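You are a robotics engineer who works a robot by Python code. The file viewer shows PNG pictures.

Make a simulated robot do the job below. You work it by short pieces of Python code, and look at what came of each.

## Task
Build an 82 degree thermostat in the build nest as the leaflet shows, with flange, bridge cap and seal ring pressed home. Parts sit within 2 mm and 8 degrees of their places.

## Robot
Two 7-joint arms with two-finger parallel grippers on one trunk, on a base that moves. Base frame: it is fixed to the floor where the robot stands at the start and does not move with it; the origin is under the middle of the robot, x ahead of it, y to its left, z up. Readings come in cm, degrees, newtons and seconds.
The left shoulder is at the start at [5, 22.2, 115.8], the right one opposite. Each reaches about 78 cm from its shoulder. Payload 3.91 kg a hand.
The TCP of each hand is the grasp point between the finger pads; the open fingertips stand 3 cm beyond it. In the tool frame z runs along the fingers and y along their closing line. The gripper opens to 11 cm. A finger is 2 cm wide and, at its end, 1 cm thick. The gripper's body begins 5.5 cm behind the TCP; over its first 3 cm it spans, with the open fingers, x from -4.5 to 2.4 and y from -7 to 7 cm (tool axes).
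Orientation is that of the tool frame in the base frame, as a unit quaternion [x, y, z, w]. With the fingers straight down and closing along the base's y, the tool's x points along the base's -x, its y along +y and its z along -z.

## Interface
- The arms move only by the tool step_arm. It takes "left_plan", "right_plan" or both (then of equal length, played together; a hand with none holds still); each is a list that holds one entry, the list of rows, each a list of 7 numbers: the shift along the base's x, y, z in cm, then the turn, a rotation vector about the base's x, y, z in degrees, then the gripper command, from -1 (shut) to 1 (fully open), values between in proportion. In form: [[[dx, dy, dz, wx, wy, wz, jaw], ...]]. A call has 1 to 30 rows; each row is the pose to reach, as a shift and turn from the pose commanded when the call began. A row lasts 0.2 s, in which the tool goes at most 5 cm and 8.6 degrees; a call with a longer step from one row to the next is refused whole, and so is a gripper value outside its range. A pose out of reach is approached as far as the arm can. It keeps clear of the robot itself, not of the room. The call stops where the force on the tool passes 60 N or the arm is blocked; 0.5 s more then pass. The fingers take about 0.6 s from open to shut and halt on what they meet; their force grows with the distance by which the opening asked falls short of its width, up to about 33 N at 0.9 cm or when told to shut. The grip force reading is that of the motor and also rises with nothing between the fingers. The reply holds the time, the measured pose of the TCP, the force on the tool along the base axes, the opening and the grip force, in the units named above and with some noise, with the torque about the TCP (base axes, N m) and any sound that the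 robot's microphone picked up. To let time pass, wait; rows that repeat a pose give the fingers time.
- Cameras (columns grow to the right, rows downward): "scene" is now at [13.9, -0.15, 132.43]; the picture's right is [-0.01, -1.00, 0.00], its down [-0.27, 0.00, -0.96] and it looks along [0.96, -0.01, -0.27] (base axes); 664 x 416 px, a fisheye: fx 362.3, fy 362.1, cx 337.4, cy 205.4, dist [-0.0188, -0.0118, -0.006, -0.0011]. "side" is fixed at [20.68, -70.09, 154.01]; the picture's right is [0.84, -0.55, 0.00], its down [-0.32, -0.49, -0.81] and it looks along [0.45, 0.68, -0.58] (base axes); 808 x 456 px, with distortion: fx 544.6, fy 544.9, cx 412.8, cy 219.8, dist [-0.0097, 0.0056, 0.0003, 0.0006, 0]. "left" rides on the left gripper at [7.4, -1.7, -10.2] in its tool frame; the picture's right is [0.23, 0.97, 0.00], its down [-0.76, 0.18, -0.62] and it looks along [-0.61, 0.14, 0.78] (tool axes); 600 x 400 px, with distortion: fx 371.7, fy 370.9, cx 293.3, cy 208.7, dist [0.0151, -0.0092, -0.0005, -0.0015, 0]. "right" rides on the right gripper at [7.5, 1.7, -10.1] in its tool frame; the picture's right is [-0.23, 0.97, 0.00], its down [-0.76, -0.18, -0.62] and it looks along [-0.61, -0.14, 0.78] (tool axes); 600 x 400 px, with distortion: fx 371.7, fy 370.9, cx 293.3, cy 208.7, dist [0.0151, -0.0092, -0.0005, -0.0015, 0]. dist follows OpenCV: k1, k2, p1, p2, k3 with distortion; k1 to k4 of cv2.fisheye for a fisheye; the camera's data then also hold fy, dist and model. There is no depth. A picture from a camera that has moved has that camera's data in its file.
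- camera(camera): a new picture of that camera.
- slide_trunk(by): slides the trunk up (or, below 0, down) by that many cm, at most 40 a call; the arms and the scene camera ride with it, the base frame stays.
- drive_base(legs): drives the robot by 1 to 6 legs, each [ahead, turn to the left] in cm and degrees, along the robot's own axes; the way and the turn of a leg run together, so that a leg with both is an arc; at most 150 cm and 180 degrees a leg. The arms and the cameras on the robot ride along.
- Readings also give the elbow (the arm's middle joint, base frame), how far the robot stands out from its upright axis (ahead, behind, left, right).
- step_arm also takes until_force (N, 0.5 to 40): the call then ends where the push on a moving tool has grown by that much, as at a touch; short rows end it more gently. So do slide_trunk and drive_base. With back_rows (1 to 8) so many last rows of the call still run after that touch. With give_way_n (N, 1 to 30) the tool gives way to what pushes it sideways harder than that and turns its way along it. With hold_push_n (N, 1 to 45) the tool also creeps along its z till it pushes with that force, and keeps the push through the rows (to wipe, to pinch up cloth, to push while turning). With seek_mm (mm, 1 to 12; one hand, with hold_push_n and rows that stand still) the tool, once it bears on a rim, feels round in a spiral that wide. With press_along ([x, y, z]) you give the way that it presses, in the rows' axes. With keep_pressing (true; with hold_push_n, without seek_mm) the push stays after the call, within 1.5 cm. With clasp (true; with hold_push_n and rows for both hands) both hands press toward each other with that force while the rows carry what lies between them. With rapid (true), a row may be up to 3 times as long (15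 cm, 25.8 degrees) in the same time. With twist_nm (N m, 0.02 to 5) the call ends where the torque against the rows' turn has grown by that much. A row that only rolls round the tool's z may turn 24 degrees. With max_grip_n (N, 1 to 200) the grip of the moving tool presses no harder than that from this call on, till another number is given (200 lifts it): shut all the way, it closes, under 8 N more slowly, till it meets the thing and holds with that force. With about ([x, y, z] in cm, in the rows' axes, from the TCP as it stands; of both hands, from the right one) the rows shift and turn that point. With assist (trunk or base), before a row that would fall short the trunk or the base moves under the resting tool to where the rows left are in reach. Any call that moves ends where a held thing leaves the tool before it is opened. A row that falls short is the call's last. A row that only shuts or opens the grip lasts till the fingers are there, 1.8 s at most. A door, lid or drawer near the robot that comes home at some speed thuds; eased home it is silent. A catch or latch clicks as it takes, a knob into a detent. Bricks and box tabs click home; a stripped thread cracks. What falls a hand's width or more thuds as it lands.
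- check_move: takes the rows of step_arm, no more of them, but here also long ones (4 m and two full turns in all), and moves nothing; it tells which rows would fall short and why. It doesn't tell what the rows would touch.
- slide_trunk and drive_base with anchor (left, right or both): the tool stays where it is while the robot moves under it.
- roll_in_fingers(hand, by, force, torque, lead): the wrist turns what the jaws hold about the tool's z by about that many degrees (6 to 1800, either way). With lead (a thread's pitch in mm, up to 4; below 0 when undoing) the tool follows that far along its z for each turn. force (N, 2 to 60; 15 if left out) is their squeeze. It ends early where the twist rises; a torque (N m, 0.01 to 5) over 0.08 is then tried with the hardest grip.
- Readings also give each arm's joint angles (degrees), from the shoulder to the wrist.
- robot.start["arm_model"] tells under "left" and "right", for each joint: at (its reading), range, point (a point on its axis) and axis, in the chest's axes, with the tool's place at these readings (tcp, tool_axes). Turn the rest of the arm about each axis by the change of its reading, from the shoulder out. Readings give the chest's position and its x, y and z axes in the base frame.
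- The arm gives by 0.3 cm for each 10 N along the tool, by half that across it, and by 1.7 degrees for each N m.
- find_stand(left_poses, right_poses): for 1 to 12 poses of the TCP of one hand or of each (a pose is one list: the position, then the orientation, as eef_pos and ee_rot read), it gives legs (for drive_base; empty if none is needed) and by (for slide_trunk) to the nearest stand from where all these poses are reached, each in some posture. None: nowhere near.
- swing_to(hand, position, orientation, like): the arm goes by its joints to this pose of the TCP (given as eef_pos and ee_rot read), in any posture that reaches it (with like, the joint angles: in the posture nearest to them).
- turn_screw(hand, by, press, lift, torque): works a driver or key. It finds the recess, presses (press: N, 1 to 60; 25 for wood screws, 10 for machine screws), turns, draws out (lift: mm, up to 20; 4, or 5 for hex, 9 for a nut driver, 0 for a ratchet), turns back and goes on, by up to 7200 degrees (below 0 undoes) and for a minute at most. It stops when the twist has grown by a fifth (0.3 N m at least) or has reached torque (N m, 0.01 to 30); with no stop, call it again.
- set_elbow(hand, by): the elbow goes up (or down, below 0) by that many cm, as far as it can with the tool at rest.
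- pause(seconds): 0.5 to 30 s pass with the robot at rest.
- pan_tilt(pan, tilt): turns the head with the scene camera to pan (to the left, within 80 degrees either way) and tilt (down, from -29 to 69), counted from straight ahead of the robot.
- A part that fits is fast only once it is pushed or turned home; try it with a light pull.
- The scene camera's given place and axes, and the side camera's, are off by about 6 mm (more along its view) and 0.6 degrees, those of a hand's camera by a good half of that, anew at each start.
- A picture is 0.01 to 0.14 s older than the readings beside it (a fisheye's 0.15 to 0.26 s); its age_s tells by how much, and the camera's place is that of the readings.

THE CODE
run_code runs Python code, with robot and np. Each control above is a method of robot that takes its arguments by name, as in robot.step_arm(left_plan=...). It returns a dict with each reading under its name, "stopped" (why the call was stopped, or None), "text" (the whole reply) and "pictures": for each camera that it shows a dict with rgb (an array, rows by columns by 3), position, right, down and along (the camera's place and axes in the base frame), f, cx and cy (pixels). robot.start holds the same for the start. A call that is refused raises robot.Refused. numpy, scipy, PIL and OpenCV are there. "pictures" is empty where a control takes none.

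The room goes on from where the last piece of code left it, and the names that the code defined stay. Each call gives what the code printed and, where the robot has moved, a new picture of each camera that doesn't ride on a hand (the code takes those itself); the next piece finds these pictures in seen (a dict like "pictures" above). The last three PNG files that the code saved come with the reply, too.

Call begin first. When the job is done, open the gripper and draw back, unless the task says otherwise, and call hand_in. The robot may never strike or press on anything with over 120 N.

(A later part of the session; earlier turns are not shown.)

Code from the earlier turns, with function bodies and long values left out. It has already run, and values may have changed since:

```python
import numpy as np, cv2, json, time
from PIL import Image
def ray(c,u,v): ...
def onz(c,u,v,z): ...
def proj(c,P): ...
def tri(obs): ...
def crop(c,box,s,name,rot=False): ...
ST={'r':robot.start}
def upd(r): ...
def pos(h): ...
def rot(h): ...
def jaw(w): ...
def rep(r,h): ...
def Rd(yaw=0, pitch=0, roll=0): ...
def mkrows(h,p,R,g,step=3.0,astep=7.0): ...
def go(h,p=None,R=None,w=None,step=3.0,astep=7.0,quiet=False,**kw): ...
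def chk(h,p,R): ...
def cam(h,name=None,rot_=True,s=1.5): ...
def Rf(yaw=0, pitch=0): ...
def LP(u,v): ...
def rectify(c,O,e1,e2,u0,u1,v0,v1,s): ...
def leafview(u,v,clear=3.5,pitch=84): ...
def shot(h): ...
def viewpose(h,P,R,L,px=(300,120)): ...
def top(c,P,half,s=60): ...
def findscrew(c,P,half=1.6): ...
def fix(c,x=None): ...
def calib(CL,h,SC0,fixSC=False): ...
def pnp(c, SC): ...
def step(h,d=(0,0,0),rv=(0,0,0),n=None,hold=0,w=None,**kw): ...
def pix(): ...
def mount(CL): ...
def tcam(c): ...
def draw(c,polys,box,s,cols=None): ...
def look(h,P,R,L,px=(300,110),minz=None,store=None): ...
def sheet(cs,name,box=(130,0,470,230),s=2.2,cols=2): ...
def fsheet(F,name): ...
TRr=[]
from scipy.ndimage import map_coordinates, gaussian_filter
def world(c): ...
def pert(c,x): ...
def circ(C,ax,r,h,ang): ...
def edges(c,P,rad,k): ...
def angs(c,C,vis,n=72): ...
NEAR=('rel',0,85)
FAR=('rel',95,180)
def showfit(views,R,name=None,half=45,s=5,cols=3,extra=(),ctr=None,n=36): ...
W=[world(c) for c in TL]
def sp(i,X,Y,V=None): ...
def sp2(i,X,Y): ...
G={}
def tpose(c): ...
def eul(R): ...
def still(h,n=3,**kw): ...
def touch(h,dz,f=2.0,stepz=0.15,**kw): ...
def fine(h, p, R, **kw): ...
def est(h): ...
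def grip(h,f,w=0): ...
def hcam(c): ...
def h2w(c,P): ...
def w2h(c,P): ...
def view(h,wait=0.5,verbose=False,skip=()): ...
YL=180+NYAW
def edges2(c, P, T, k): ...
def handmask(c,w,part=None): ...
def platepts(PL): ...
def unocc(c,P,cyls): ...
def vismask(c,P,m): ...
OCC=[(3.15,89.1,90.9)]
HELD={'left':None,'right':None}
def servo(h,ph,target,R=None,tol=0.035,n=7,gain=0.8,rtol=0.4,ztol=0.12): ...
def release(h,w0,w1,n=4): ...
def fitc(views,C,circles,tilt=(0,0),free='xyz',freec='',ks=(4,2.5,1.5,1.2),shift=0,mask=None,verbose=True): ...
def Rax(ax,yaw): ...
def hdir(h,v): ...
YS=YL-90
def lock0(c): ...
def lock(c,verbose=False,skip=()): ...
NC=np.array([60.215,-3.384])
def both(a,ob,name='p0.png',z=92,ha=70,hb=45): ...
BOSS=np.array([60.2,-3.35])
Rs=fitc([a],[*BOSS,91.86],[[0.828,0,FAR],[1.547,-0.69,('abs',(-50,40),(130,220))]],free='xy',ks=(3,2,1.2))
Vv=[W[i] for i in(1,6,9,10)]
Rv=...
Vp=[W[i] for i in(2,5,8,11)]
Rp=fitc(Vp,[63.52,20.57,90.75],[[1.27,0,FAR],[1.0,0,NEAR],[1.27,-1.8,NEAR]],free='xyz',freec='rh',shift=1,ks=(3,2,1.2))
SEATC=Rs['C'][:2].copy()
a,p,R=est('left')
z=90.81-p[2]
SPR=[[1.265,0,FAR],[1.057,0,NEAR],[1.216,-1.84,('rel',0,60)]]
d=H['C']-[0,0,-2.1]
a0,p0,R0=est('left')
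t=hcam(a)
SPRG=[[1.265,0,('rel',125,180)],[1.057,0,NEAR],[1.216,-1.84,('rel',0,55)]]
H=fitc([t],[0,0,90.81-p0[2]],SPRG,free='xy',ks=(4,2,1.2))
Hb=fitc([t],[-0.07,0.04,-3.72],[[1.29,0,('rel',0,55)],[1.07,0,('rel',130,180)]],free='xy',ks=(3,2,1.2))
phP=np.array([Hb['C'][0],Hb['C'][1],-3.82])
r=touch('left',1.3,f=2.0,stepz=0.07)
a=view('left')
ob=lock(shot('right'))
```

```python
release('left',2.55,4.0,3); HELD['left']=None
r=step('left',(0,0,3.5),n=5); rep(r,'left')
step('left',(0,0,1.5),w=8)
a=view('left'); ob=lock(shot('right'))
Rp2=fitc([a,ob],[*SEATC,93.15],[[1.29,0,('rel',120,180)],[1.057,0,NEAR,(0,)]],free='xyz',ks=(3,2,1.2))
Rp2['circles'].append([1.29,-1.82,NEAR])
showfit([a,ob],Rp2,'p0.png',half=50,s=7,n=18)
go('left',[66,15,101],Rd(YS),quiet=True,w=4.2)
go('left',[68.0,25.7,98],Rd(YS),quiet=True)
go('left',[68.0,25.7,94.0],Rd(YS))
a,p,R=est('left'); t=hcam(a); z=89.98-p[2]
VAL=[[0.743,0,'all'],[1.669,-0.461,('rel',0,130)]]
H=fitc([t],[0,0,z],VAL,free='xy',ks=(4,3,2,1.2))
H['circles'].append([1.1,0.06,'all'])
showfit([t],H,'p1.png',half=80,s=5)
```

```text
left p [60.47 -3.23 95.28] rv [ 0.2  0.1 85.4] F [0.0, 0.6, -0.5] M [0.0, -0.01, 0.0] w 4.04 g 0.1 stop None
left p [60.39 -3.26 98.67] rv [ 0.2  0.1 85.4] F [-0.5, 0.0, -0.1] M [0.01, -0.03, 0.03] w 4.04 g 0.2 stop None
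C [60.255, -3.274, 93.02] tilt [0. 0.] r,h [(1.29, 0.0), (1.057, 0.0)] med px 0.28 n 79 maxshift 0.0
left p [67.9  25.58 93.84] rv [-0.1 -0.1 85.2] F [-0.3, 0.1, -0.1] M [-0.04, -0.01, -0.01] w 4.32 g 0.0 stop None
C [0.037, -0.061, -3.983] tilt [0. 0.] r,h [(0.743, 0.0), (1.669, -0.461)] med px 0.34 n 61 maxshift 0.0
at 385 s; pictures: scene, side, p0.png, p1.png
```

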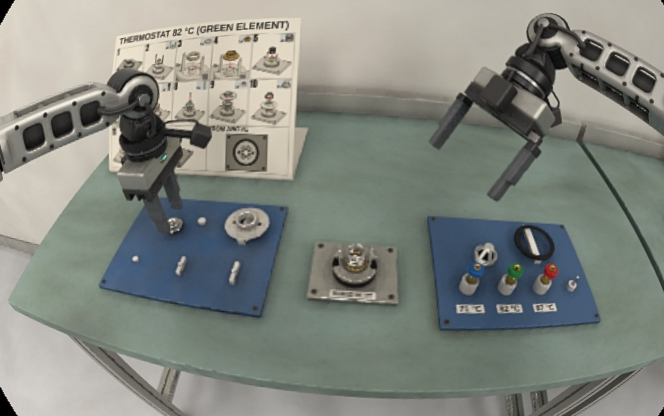

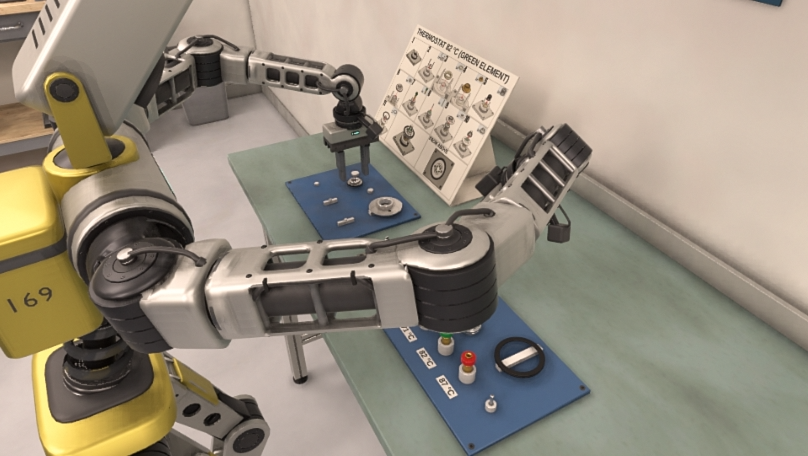

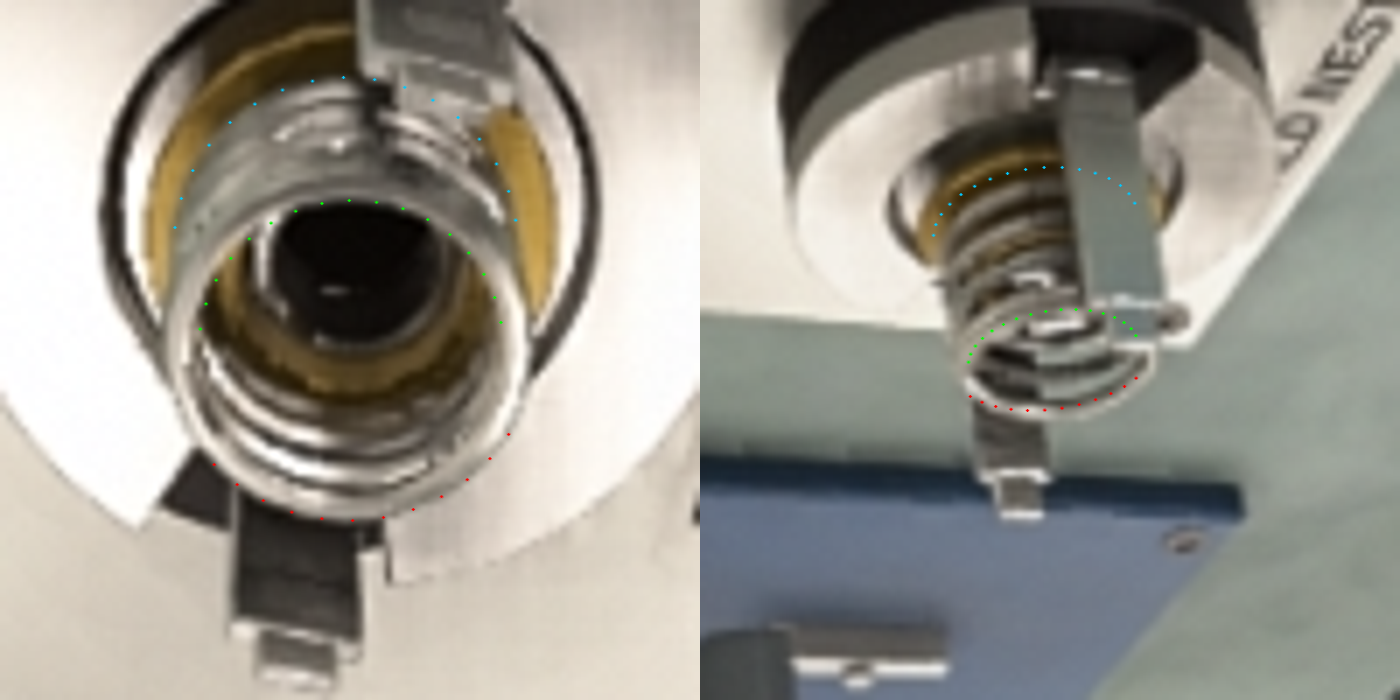

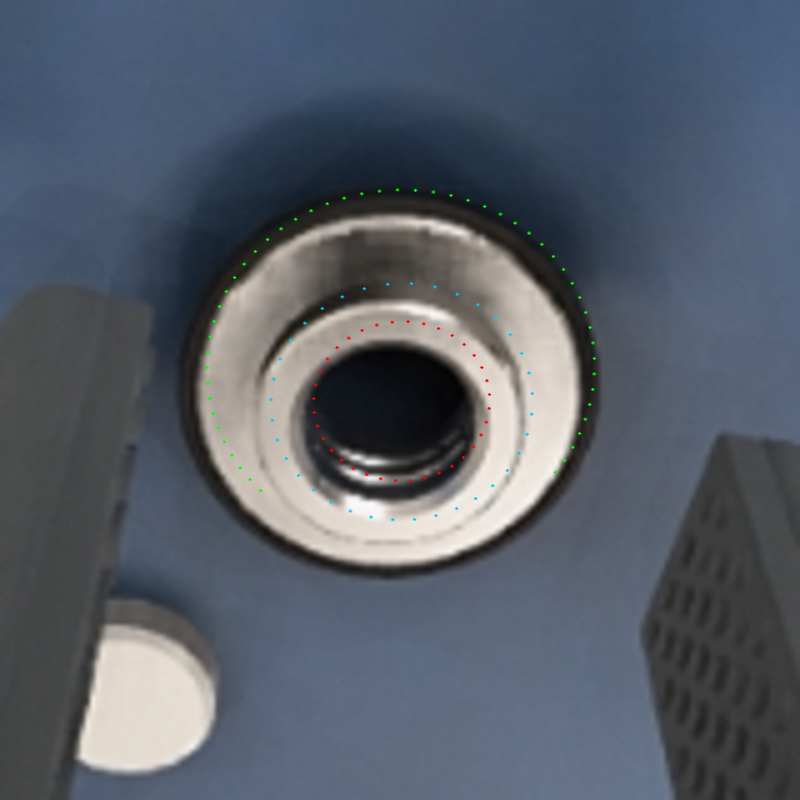

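```python
def coarse(c,C,circles,rng=0.5,ax=(0,0,1)):
    g=np.stack([gaussian_filter(c['rgb'][...,i].astype(float),0.8) for i in range(3)])
    Gm=np.sqrt(sum(np.gradient(x,axis=0)**2+np.gradient(x,axis=1)**2 for x in g))
    P=np.vstack([circ(C,ax,ce[0],ce[1],angs(c,np.array(C),ce[2]))[0] for ce in circles]); best=(-1,None)
    for dx in np.arange(-rng,rng+.01,0.04):
        for dy in np.arange(-rng,rng+.01,0.04):
            p=proj(c,P+[dx,dy,0]); s=np.sqrt(map_coordinates(Gm,[p[:,1],p[:,0]],order=1)).mean()
            if s>best[0]: best=(s,np.array(C)+[dx,dy,0])
    return best[1]
VAL=[[0.743,0,NEAR],[1.669,-0.461,'all']]
H=fitc([t],coarse(t,[0,0,z],VAL),VAL,free='xy',ks=(1.5,1.2))
H2=fitc([t],H['C'],VAL,free='xyz',ks=(1.5,1.2))
d=H['C']-[0,0,-3.1]; print(d)
step('left',hdir('left',d),n=3,w=3.0,hold=2)
a,p,R=est('left'); t=hcam(a)
H=fitc([t],coarse(t,[0,0,89.98-p[2]],VAL,0.3),VAL,free='xy',ks=(1.5,1.2))
step('left',hdir('left',[*(H['C'][:2]*0.8),0]),n=1,hold=1)
r=touch('left',0.9,f=1.6,stepz=0.06)
a,p,R=est('left'); print(p); t=hcam(a)
H=fitc([t],coarse(t,[0,0,89.98-p[2]],VAL,0.3),VAL,free='xy',ks=(1.5,1.2))
showfit([t],H,'p1.png',half=80,s=5)
```

```text
C [0.269, -0.107, -3.983] tilt [0. 0.] r,h [(0.743, 0.0), (1.669, -0.461)] med px 0.18 n 91 maxshift 0.0
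C [0.286, -0.102, -4.017] tilt [0. 0.] r,h [(0.743, 0.0), (1.669, -0.461)] med px 0.22 n 90 maxshift 0.0
[ 0.27 -0.11 -0.88]
C [0.001, -0.041, -3.221] tilt [0. 0.] r,h [(0.743, 0.0), (1.669, -0.461)] med px 0.23 n 102 maxshift 0.0
left p [68.05 25.84 92.4 ] rv [ 0.   0.  85.1] F [-0.7, 0.7, 0.2] M [-0.01, 0.02, 0.04] w 3.2 g 0.1 stop stopped in row 14 (left hand): the force on the tool changed by as much as was asked; the commanded pose now lies on the row's line, as far along as the tool got
[68.01 25.77 92.44]
C [-0.0, 0.041, -2.457] tilt [0. 0.] r,h [(0.743, 0.0), (1.669, -0.461)] med px 0.19 n 94 maxshift 0.0
at 392 s; pictures: scene, side, p1.png
```

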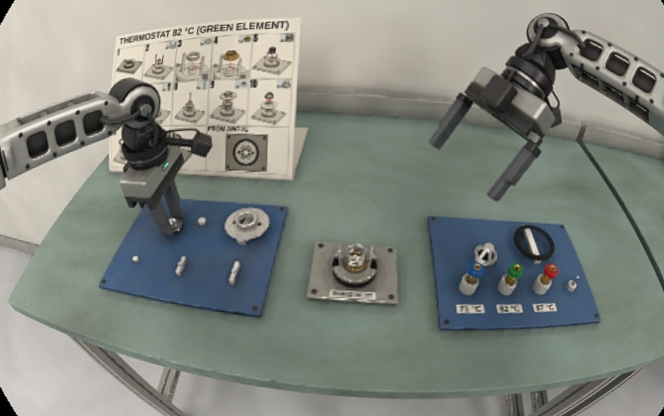

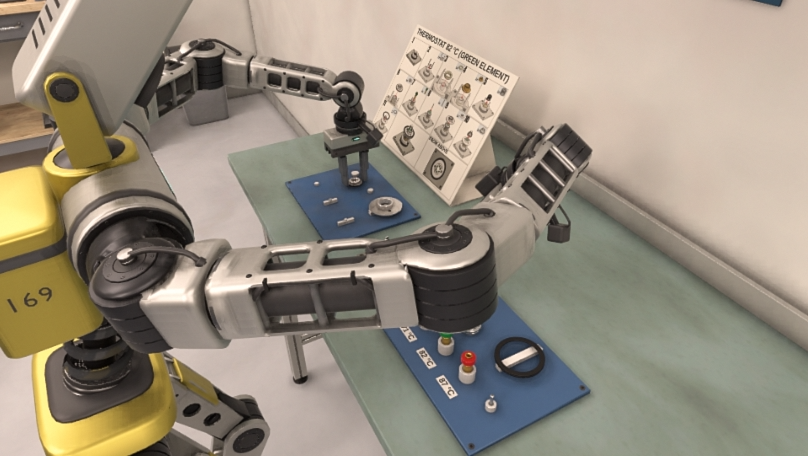

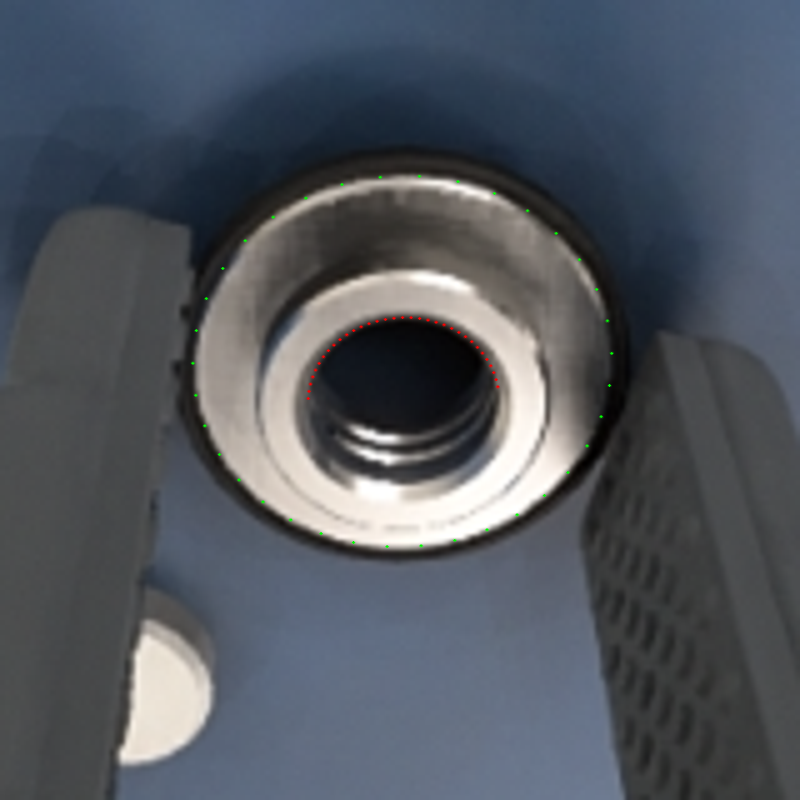

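```python
step('left',(0,0,0.13),n=1,hold=1)
grip('left',8)
a0,p0,R0=est('left'); print(p0,eul(R0))
step('left',(0,0,1.5),n=4); r=step('left',(0,0,5)); rep(r,'left')
upd(robot.pause(seconds=0.5)); a=shot('left'); t=hcam(a)
VALG=[[0.743,0,NEAR],[1.669,-0.461,('abs',(-30,30),(145,215))]]
H=fitc([t],coarse(t,[0,0,89.98-p0[2]],VALG,0.24),VALG,free='xy',ks=(1.5,1.2))
H2=fitc([t],H['C'],VALG,free='xyz',ks=(1.5,1.2))
showfit([t],H,'p1.png',half=80,s=5)
hV=H['C'].copy(); phV=np.array([hV[0],hV[1],88.9-p0[2]]); HELD['left']=(1.9,2.3,3.7)
SPC=np.array([60.24,-3.32])
go('left',[60.25,-3.2,100.3],Rd(YS))
a=servo('left',phV,[*SPC,95.0],Rd(YS),n=3,tol=0.08)
ob=lock(shot('right'),True)
Rr=dict(C=h2w(a,hV),ax=np.array([0,0,1.]),circles=[[1.669,-0.461,NEAR],[1.8,-0.68,NEAR],[1.0,-1.08,NEAR]])
showfit([a,ob],Rr,'p0.png',half=50,s=7,n=12)
```

```text
left p [68.05 25.75 92.66] rv [ 0.1  0.1 85.1] F [0.1, 1.1, 0.6] M [0.01, -0.03, -0.05] w 2.24 g 7.1 stop None
[68.05 25.74 92.67] [ 0.03  0.06 85.09]
left p [68.23 25.81 99.09] rv [-0.1  0.1 85.1] F [0.0, 0.2, 0.1] M [-0.01, 0.01, 0.02] w 2.24 g 7.4 stop None
C [0.052, 0.028, -2.694] tilt [0. 0.] r,h [(0.743, 0.0), (1.669, -0.461)] med px 0.32 n 57 maxshift 0.0
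C [-0.007, 0.009, -2.55] tilt [0. 0.] r,h [(0.743, 0.0), (1.669, -0.461)] med px 0.22 n 59 maxshift 0.0
left p [ 60.15  -3.03 100.41] rv [ 0.2  0.  85.1] F [0.3, 0.6, -1.0] M [0.01, -0.01, 0.0] w 2.24 g 7.1 stop None
  0 (1, 68) err [0.118, -0.222, -1.603] rv [ 0.1   0.04 -0.09] tcp [ 60.14  -3.15 100.38]
  1 (0, 67) err [-0.051, 0.16, -0.047] rv [-0.08  0.01  0.  ] tcp [60.31 -3.54 98.82]
  2 (0, 67) err [0.032, -0.071, -0.034] rv [ 0.02 -0.04  0.08] tcp [60.23 -3.3  98.81]
lock (3, 84) [ 0.15  0.   -0.11  0.18  0.26  0.37] med 0.24
at 403 s; pictures: scene, side, p1.png, p0.png
```

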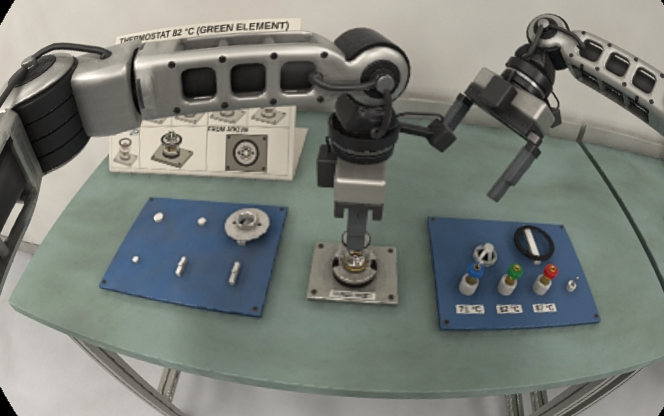

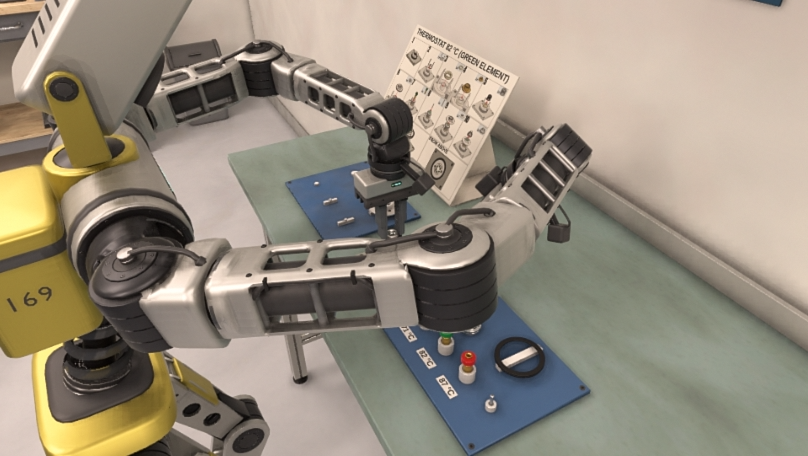

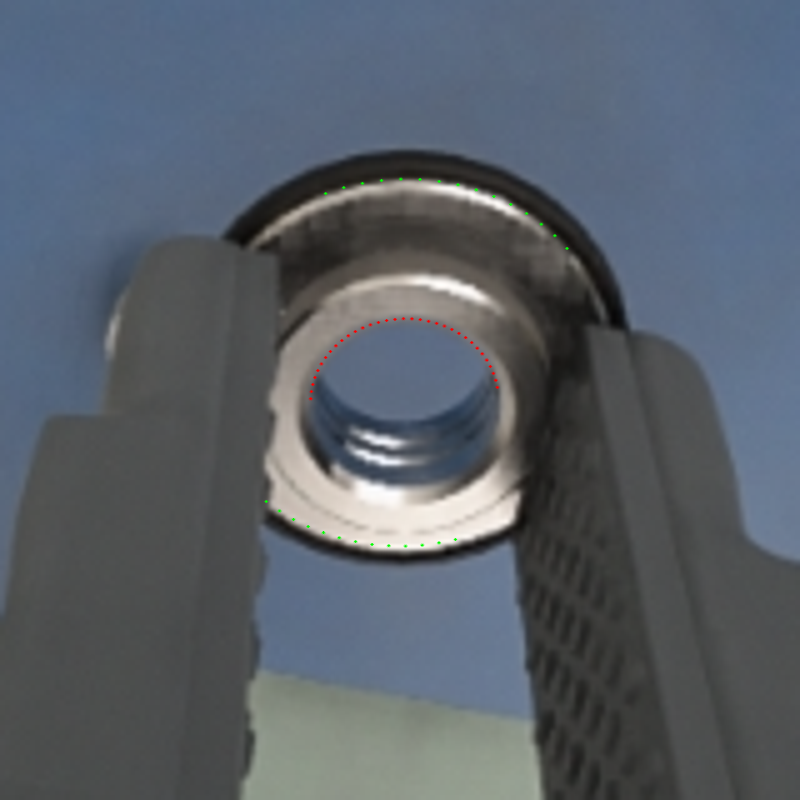

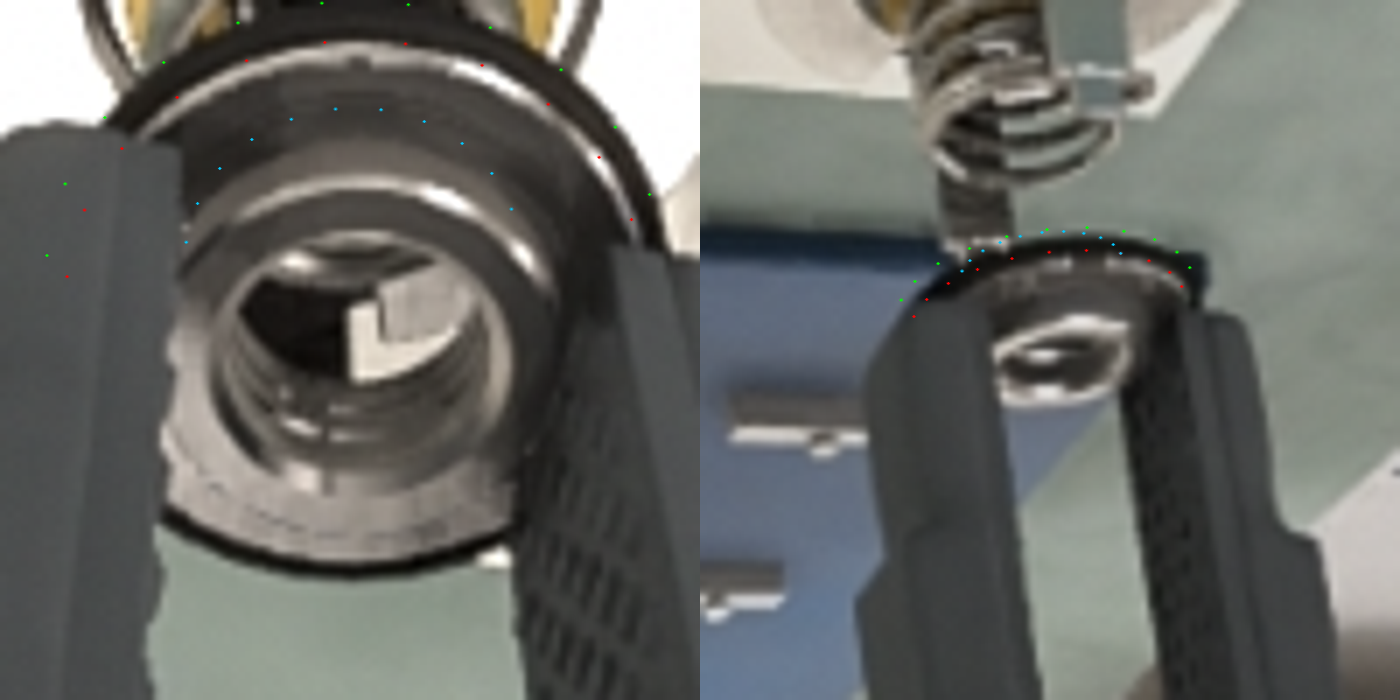

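```python
phV=np.array([0.0,0.015,-3.66]); SPC=np.array([60.23,-3.335])
a=servo('left',phV,[*SPC,94.2],Rd(YS),n=5,tol=0.05)
r=step('left',(0,0,-0.75),n=8,until_force=2); rep(r,'left')
a=servo('left',phV,[*SPC],Rd(YS),n=4,tol=0.05); print(h2w(a,phV))
r=touch('left',1.1,f=2.0,stepz=0.06)
a=view('left'); print(h2w(a,phV)-[*SPC,0]); rep(ST['r'],'left')
ob=lock(shot('right')); both(a,ob,z=93)
```

```text
0 (0, 65) err [0.021, -0.02, -0.944] rv [ 0.01 -0.03  0.06] tcp [60.23 -3.32 98.8 ]
  1 (1, 66) err [0.017, -0.087, 0.038] rv [ 0.04 -0.02 -0.12] tcp [60.23 -3.25 97.82]
  2 (0, 68) err [0.013, 0.018, -0.063] rv [0.08 0.02 0.09] tcp [60.23 -3.35 97.92]
left p [60.22 -3.17 97.09] rv [ 0.   0.  85.1] F [-0.1, 0.7, -0.8] M [0.0, -0.04, 0.02] w 2.24 g 7.5 stop None
  0 (1, 67) err [0.016, 0.022, 0.0] rv [-0.12  0.07 -0.07] tcp [60.22 -3.37 97.07]
[60.21 -3.36 93.41]
left p [60.22 -3.17 96.58] rv [ 0.1  0.1 85.1] F [1.0, 0.1, 0.0] M [-0.03, 0.04, 0.01] w 2.24 g 7.3 stop stopped in row 12 (left hand): the force on the tool changed by as much as was asked; the commanded pose now lies on the row's line, as far along as the tool got
[-0.05 -0.01 92.93]
left p [60.22 -3.18 96.58] rv [ 0.1  0.1 85.1] F [-0.5, 0.3, 0.5] M [0.03, 0.02, -0.04] w 2.24 g 7.2 stop None
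at 412 s; pictures: scene, side, p0.png
```

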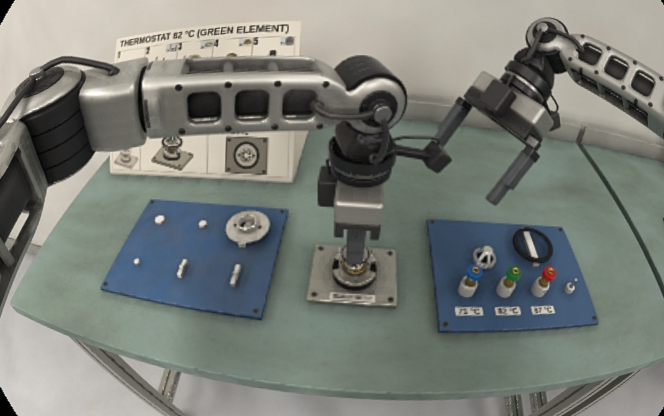

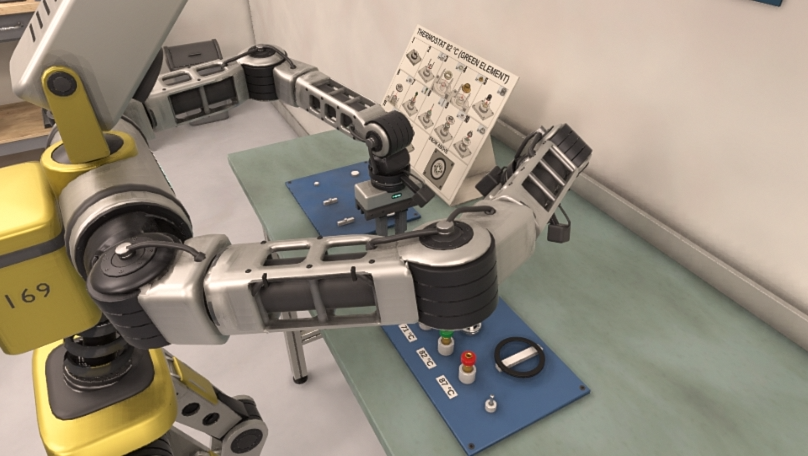

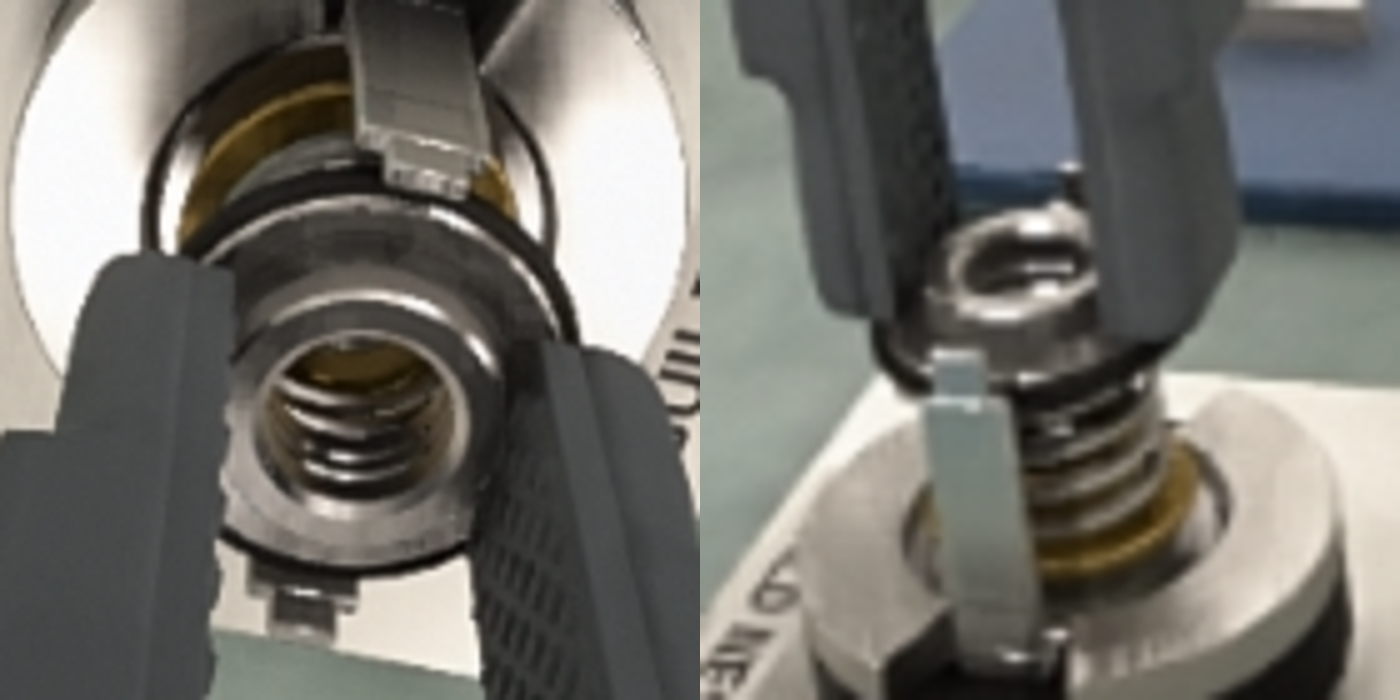

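```python
release('left',2.24,3.8,3); HELD['left']=None
r=step('left',(0,0,2.5),n=4); rep(r,'left')
step('left',(0,0,1.5),w=8)
a=view('left'); ob=lock(shot('right'))
VALN=[[0.743,0,NEAR,(0,)],[1.669,-0.461,('rel',25,150)]]
Rv2=fitc([a,ob],[*SPC,94.02],VALN,free='xyz',ks=(2,1.5,1.2))
Rv3=fitc([a,ob],Rv2['C'],VALN,free='xyzt',ks=(1.5,1.2))
showfit([a,ob],Rv3,'p0.png',half=50,s=7,n=18)
go('left',[60.2,4,101],Rd(YL-45),quiet=True)
b=look('left',[*NC,92.5],Rd(YL+30,45),22,(300,110),minz=94); b=lock(b)
crop(b,(220,30,380,190),5,'p1.png',True)
```

```text
left p [60.22 -3.17 96.58] rv [ 0.1  0.1 85.1] F [1.2, -0.4, 0.8] M [-0.05, -0.01, 0.0] w 3.82 g 0.1 stop None
left p [60.16 -3.11 99.23] rv [ 0.1  0.1 85.1] F [0.0, 0.6, -0.2] M [0.02, 0.0, 0.02] w 3.82 g 0.0 stop None
C [60.188, -3.275, 93.967] tilt [0. 0.] r,h [(0.743, 0.0), (1.669, -0.461)] med px 0.21 n 124 maxshift 0.0
C [60.189, -3.276, 93.973] tilt [-0.   0.2] r,h [(0.743, 0.0), (1.669, -0.461)] med px 0.21 n 124 maxshift 0.0
[67.05  0.54 98.67] left hand would fall short: row 5 (row 5: joint 6 at its end (1 is at the shoulder); short by 1.4 cm and 14.0 degrees; no clear posture reaches the last pose from here; it does with the base 10.0 cm ahead and 0.0 to the left; it does with the tool turned by [13.0, -27.0, 0.0] degrees about the base axes; with assist the robot looks for a place from which the rows are in reach)
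Traceback (most recent call last):
  File "code55", line 11, in <module>
    b=look('left',[*NC,92.5],Rd(YL+30,45),22,(300,110),minz=94); b=lock(b)
                                                                   ~~~~^^^
  File "code41", line 4, in lock
    c=c.get('raw',c); h=c['h']
      ^^^^^
AttributeError: 'NoneType' object has no attribute 'get'
at 417 s; pictures: scene, side, p0.png
```

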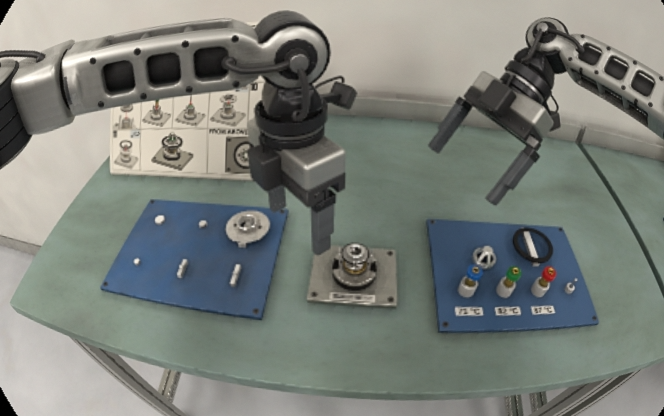

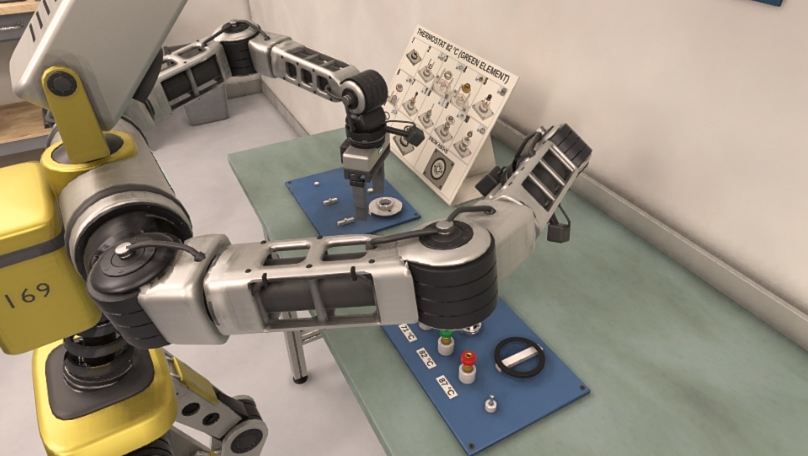

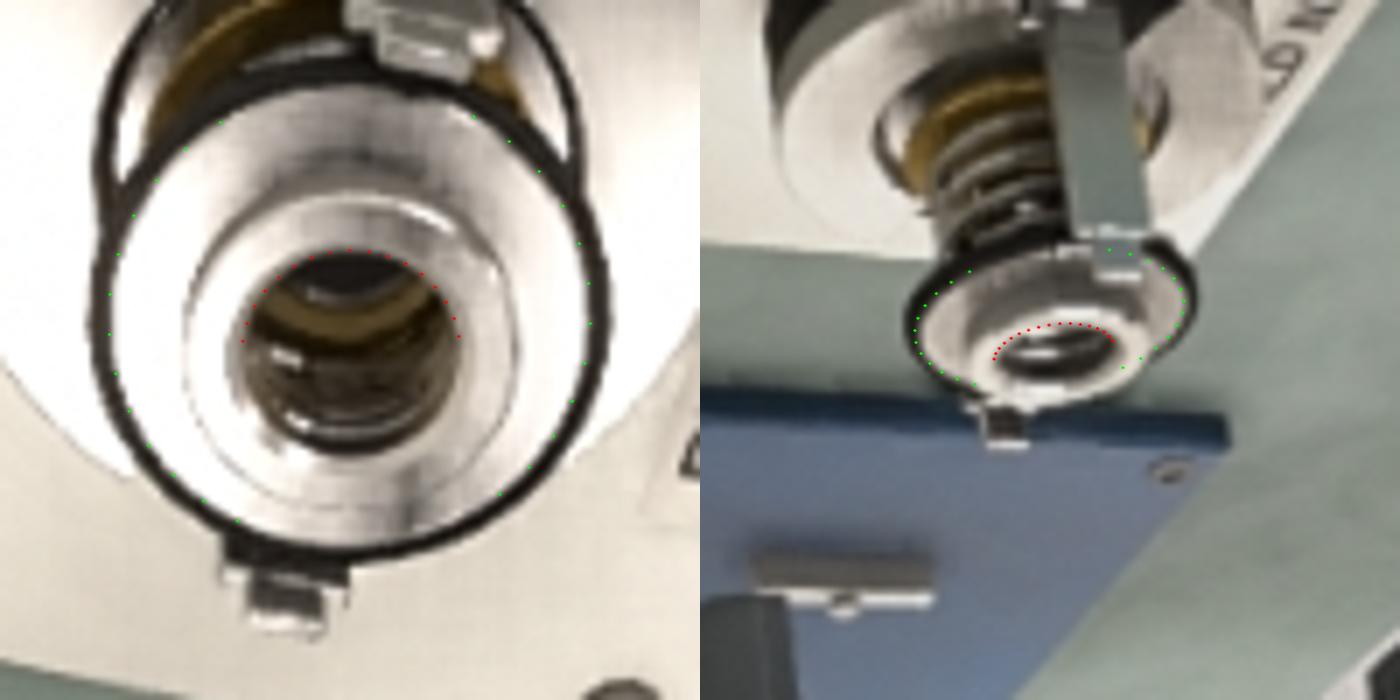

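```python
VALC=Rv2['C'][:2].copy()
OCC[:]=[(3.15,89.1,90.9),(2.3,90.9,94.3)]
go('left',[56,18,106],Rd(60),quiet=True,w=11)
WR=[world(c) for c in TRr]
sq=lambda i,X,Y:sp(i,X,Y,WR)
G['green']=tri([sq(0,570,467),sq(1,388,321),sq(6,310,297),sq(7,175,477)])
G['pin']=tri([sq(3,451,287),sq(4,329,347)])
G['pinholder']=tri([sq(2,640,468),sq(3,445,258),sq(4,331,314),sq(5,116,489)])
G['cap']=tri([sq(0,441,245),sq(1,232,62),sq(2,156,446),sq(6,531,111),sq(7,361,326)])
G['seal']=tri([sq(2,456,262),sq(5,325,308)])
for k in('green','pin','pinholder','cap','seal'): print(k,G[k])
go('right',[62,-26,108],Rd(-200),quiet=True)
go('right',[58,-26,106],Rd(-110),quiet=True)
go('right',[54,-28,106],Rd(-30),quiet=True)
for P,R,L in [([57.5,-26,91],Rd(-15,35),24),([57,-35,90.5],Rd(-15,35),25),([65,-27,90],Rd(-40,30),29)]:
    look('right',P,R,L,minz=96,store=TRr)
WR=[world(c) for c in TRr]
Image.fromarray(np.vstack([draw(c,[],(130,20,470,200),3.2)[::-1,::-1] for c in WR[8:10]])).save('p0.png')
crop(WR[-1],(130,20,470,200),3.2,'p1.png',True)
```

```text
green (array([ 56.49, -25.23,  93.85]), [0.08, 0.05, 0.06, 0.09])
pin (array([ 55.5 , -37.18,  91.84]), [0.07, 0.07])
pinholder (array([ 55.48, -37.15,  89.86]), [0.18, 0.17, 0.09, 0.03])
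cap (array([ 62.42, -23.55,  91.59]), [0.09, 0.07, 0.05, 0.08, 0.05])
seal (array([ 64.35, -33.21,  89.78]), [0.03, 0.03])
[ 49.31 -23.77  99.52] right hand would fall short: row 2 (row 2: joint 4 at its end (1 is at the shoulder); short by 2.7 cm and 11.0 degrees; the last pose is in reach with the trunk moved by -20.0 cm; with assist the robot looks for a place from which the rows are in reach)
[ 48.01 -32.48  99.54] right hand would fall short: row 2 (row 2: joint 4 at its end (1 is at the shoulder); short by 2.9 cm and 10.0 degrees; the last pose is in reach with the trunk moved by -15.0 cm; with assist the robot looks for a place from which the rows are in reach)
[ 56.3 -19.2 102.2] low 99.1 elbow [43.54, -41.4, 122.94] [106.5, 43.1, -104.3, 128.4, -107.4, 97.0, -55.9]
at 429 s; pictures: scene, side, p0.png, p1.png
```

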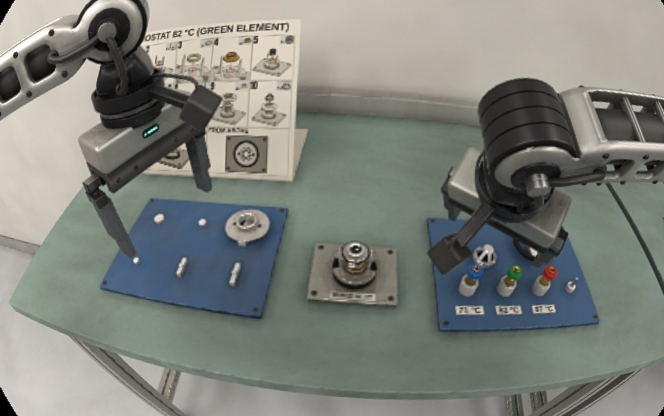

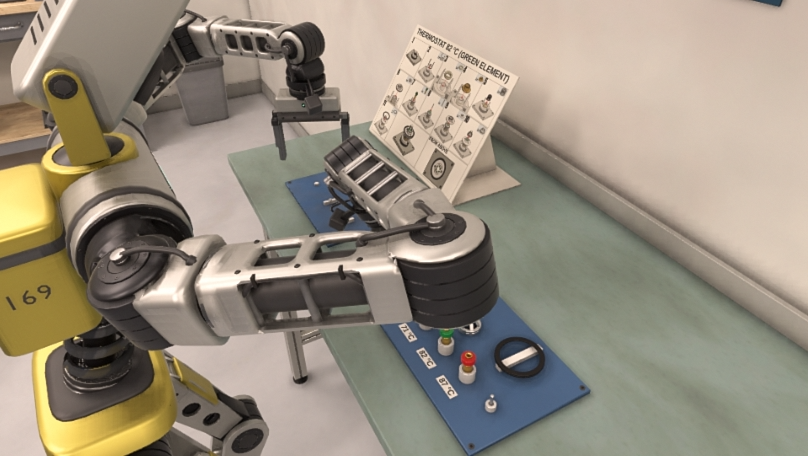

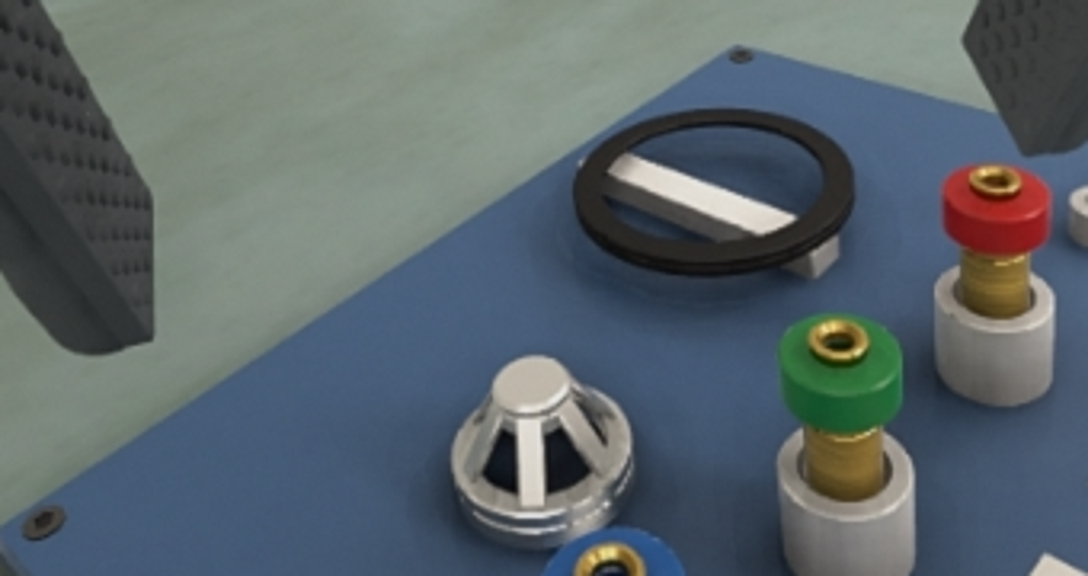

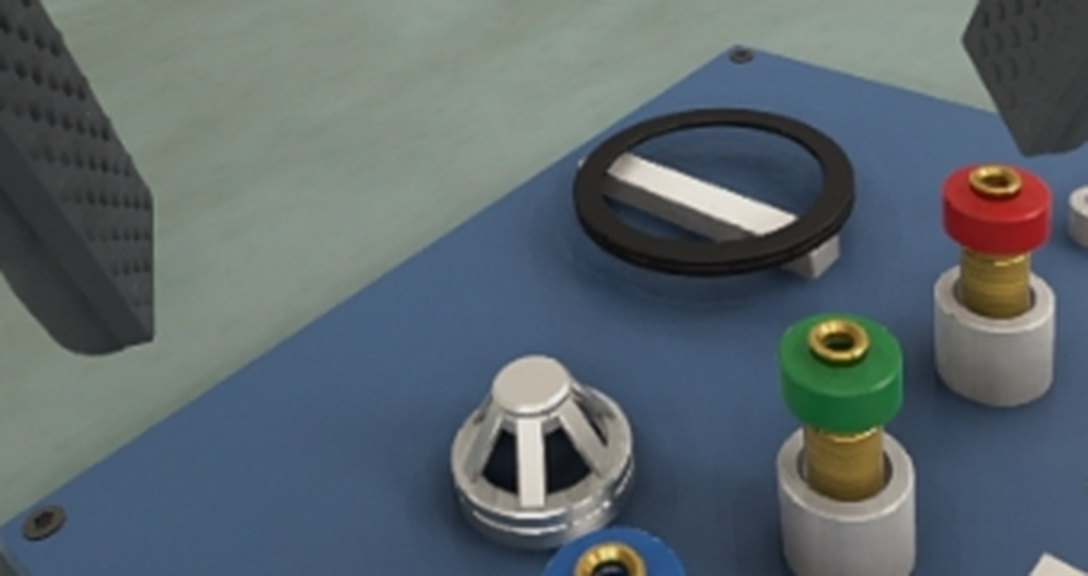

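```python
go('right',[56,-22,105],Rd(-90,20),quiet=True)
for P,R,L in [([56.5,-25.2,92.5],Rd(-120,35),23),([55.5,-37.2,91],Rd(-140,32),24)]:
    look('right',P,R,L,minz=96,store=TRr)
WR=[world(c) for c in TRr]
Vg=[WR[i] for i in(0,1,6,7,8,9)]
Rg_=fitc(Vg,[56.49,-25.23,93.75],[[0.98,0,FAR],[0.98,-0.8,('rel',0,80),(4,5)],[0.46,0.15,'all'],[0.27,0.13,'all']],free='xyzt',freec='rh',shift=1,ks=(2,1.5,1.2))
showfit(Vg,Rg_,'p0.png',half=36,s=7,n=12,ctr=[56.49,-25.23,93])
Pp=G['pin'][0]
ims=[]
for c in (WR[3],WR[4],WR[-1]):
    u,v=np.round(proj(c,Pp-[0,0,1.3])[0]).astype(int); ims.append(draw(c,[[Pp,[*G['pinholder'][0][:2],89.86]]],(u-30,v-30,u+30,v+30),8))
Image.fromarray(np.hstack(ims)).save('p1.png')
```

```text
[ 60.3 -18.6 100.5] low 97.5 elbow [48.61, -30.85, 124.68] [107.2, 19.8, -118.4, 83.2, -73.0, 105.8, -4.6]
[ 61.7 -32.1  99.9] low 96.9 elbow [44.84, -38.86, 124.03] [108.4, 37.1, -123.2, 76.6, -74.0, 104.8, -7.5]
C [56.437, -25.234, 93.547] tilt [0.3 0.2] r,h [(1.038, 0.0), (1.023, -0.798), (0.486, 0.327), (0.263, 0.264)] med px 0.19 n 1038 maxshift 1.4
at 435 s; pictures: scene, side, p0.png, p1.png
```

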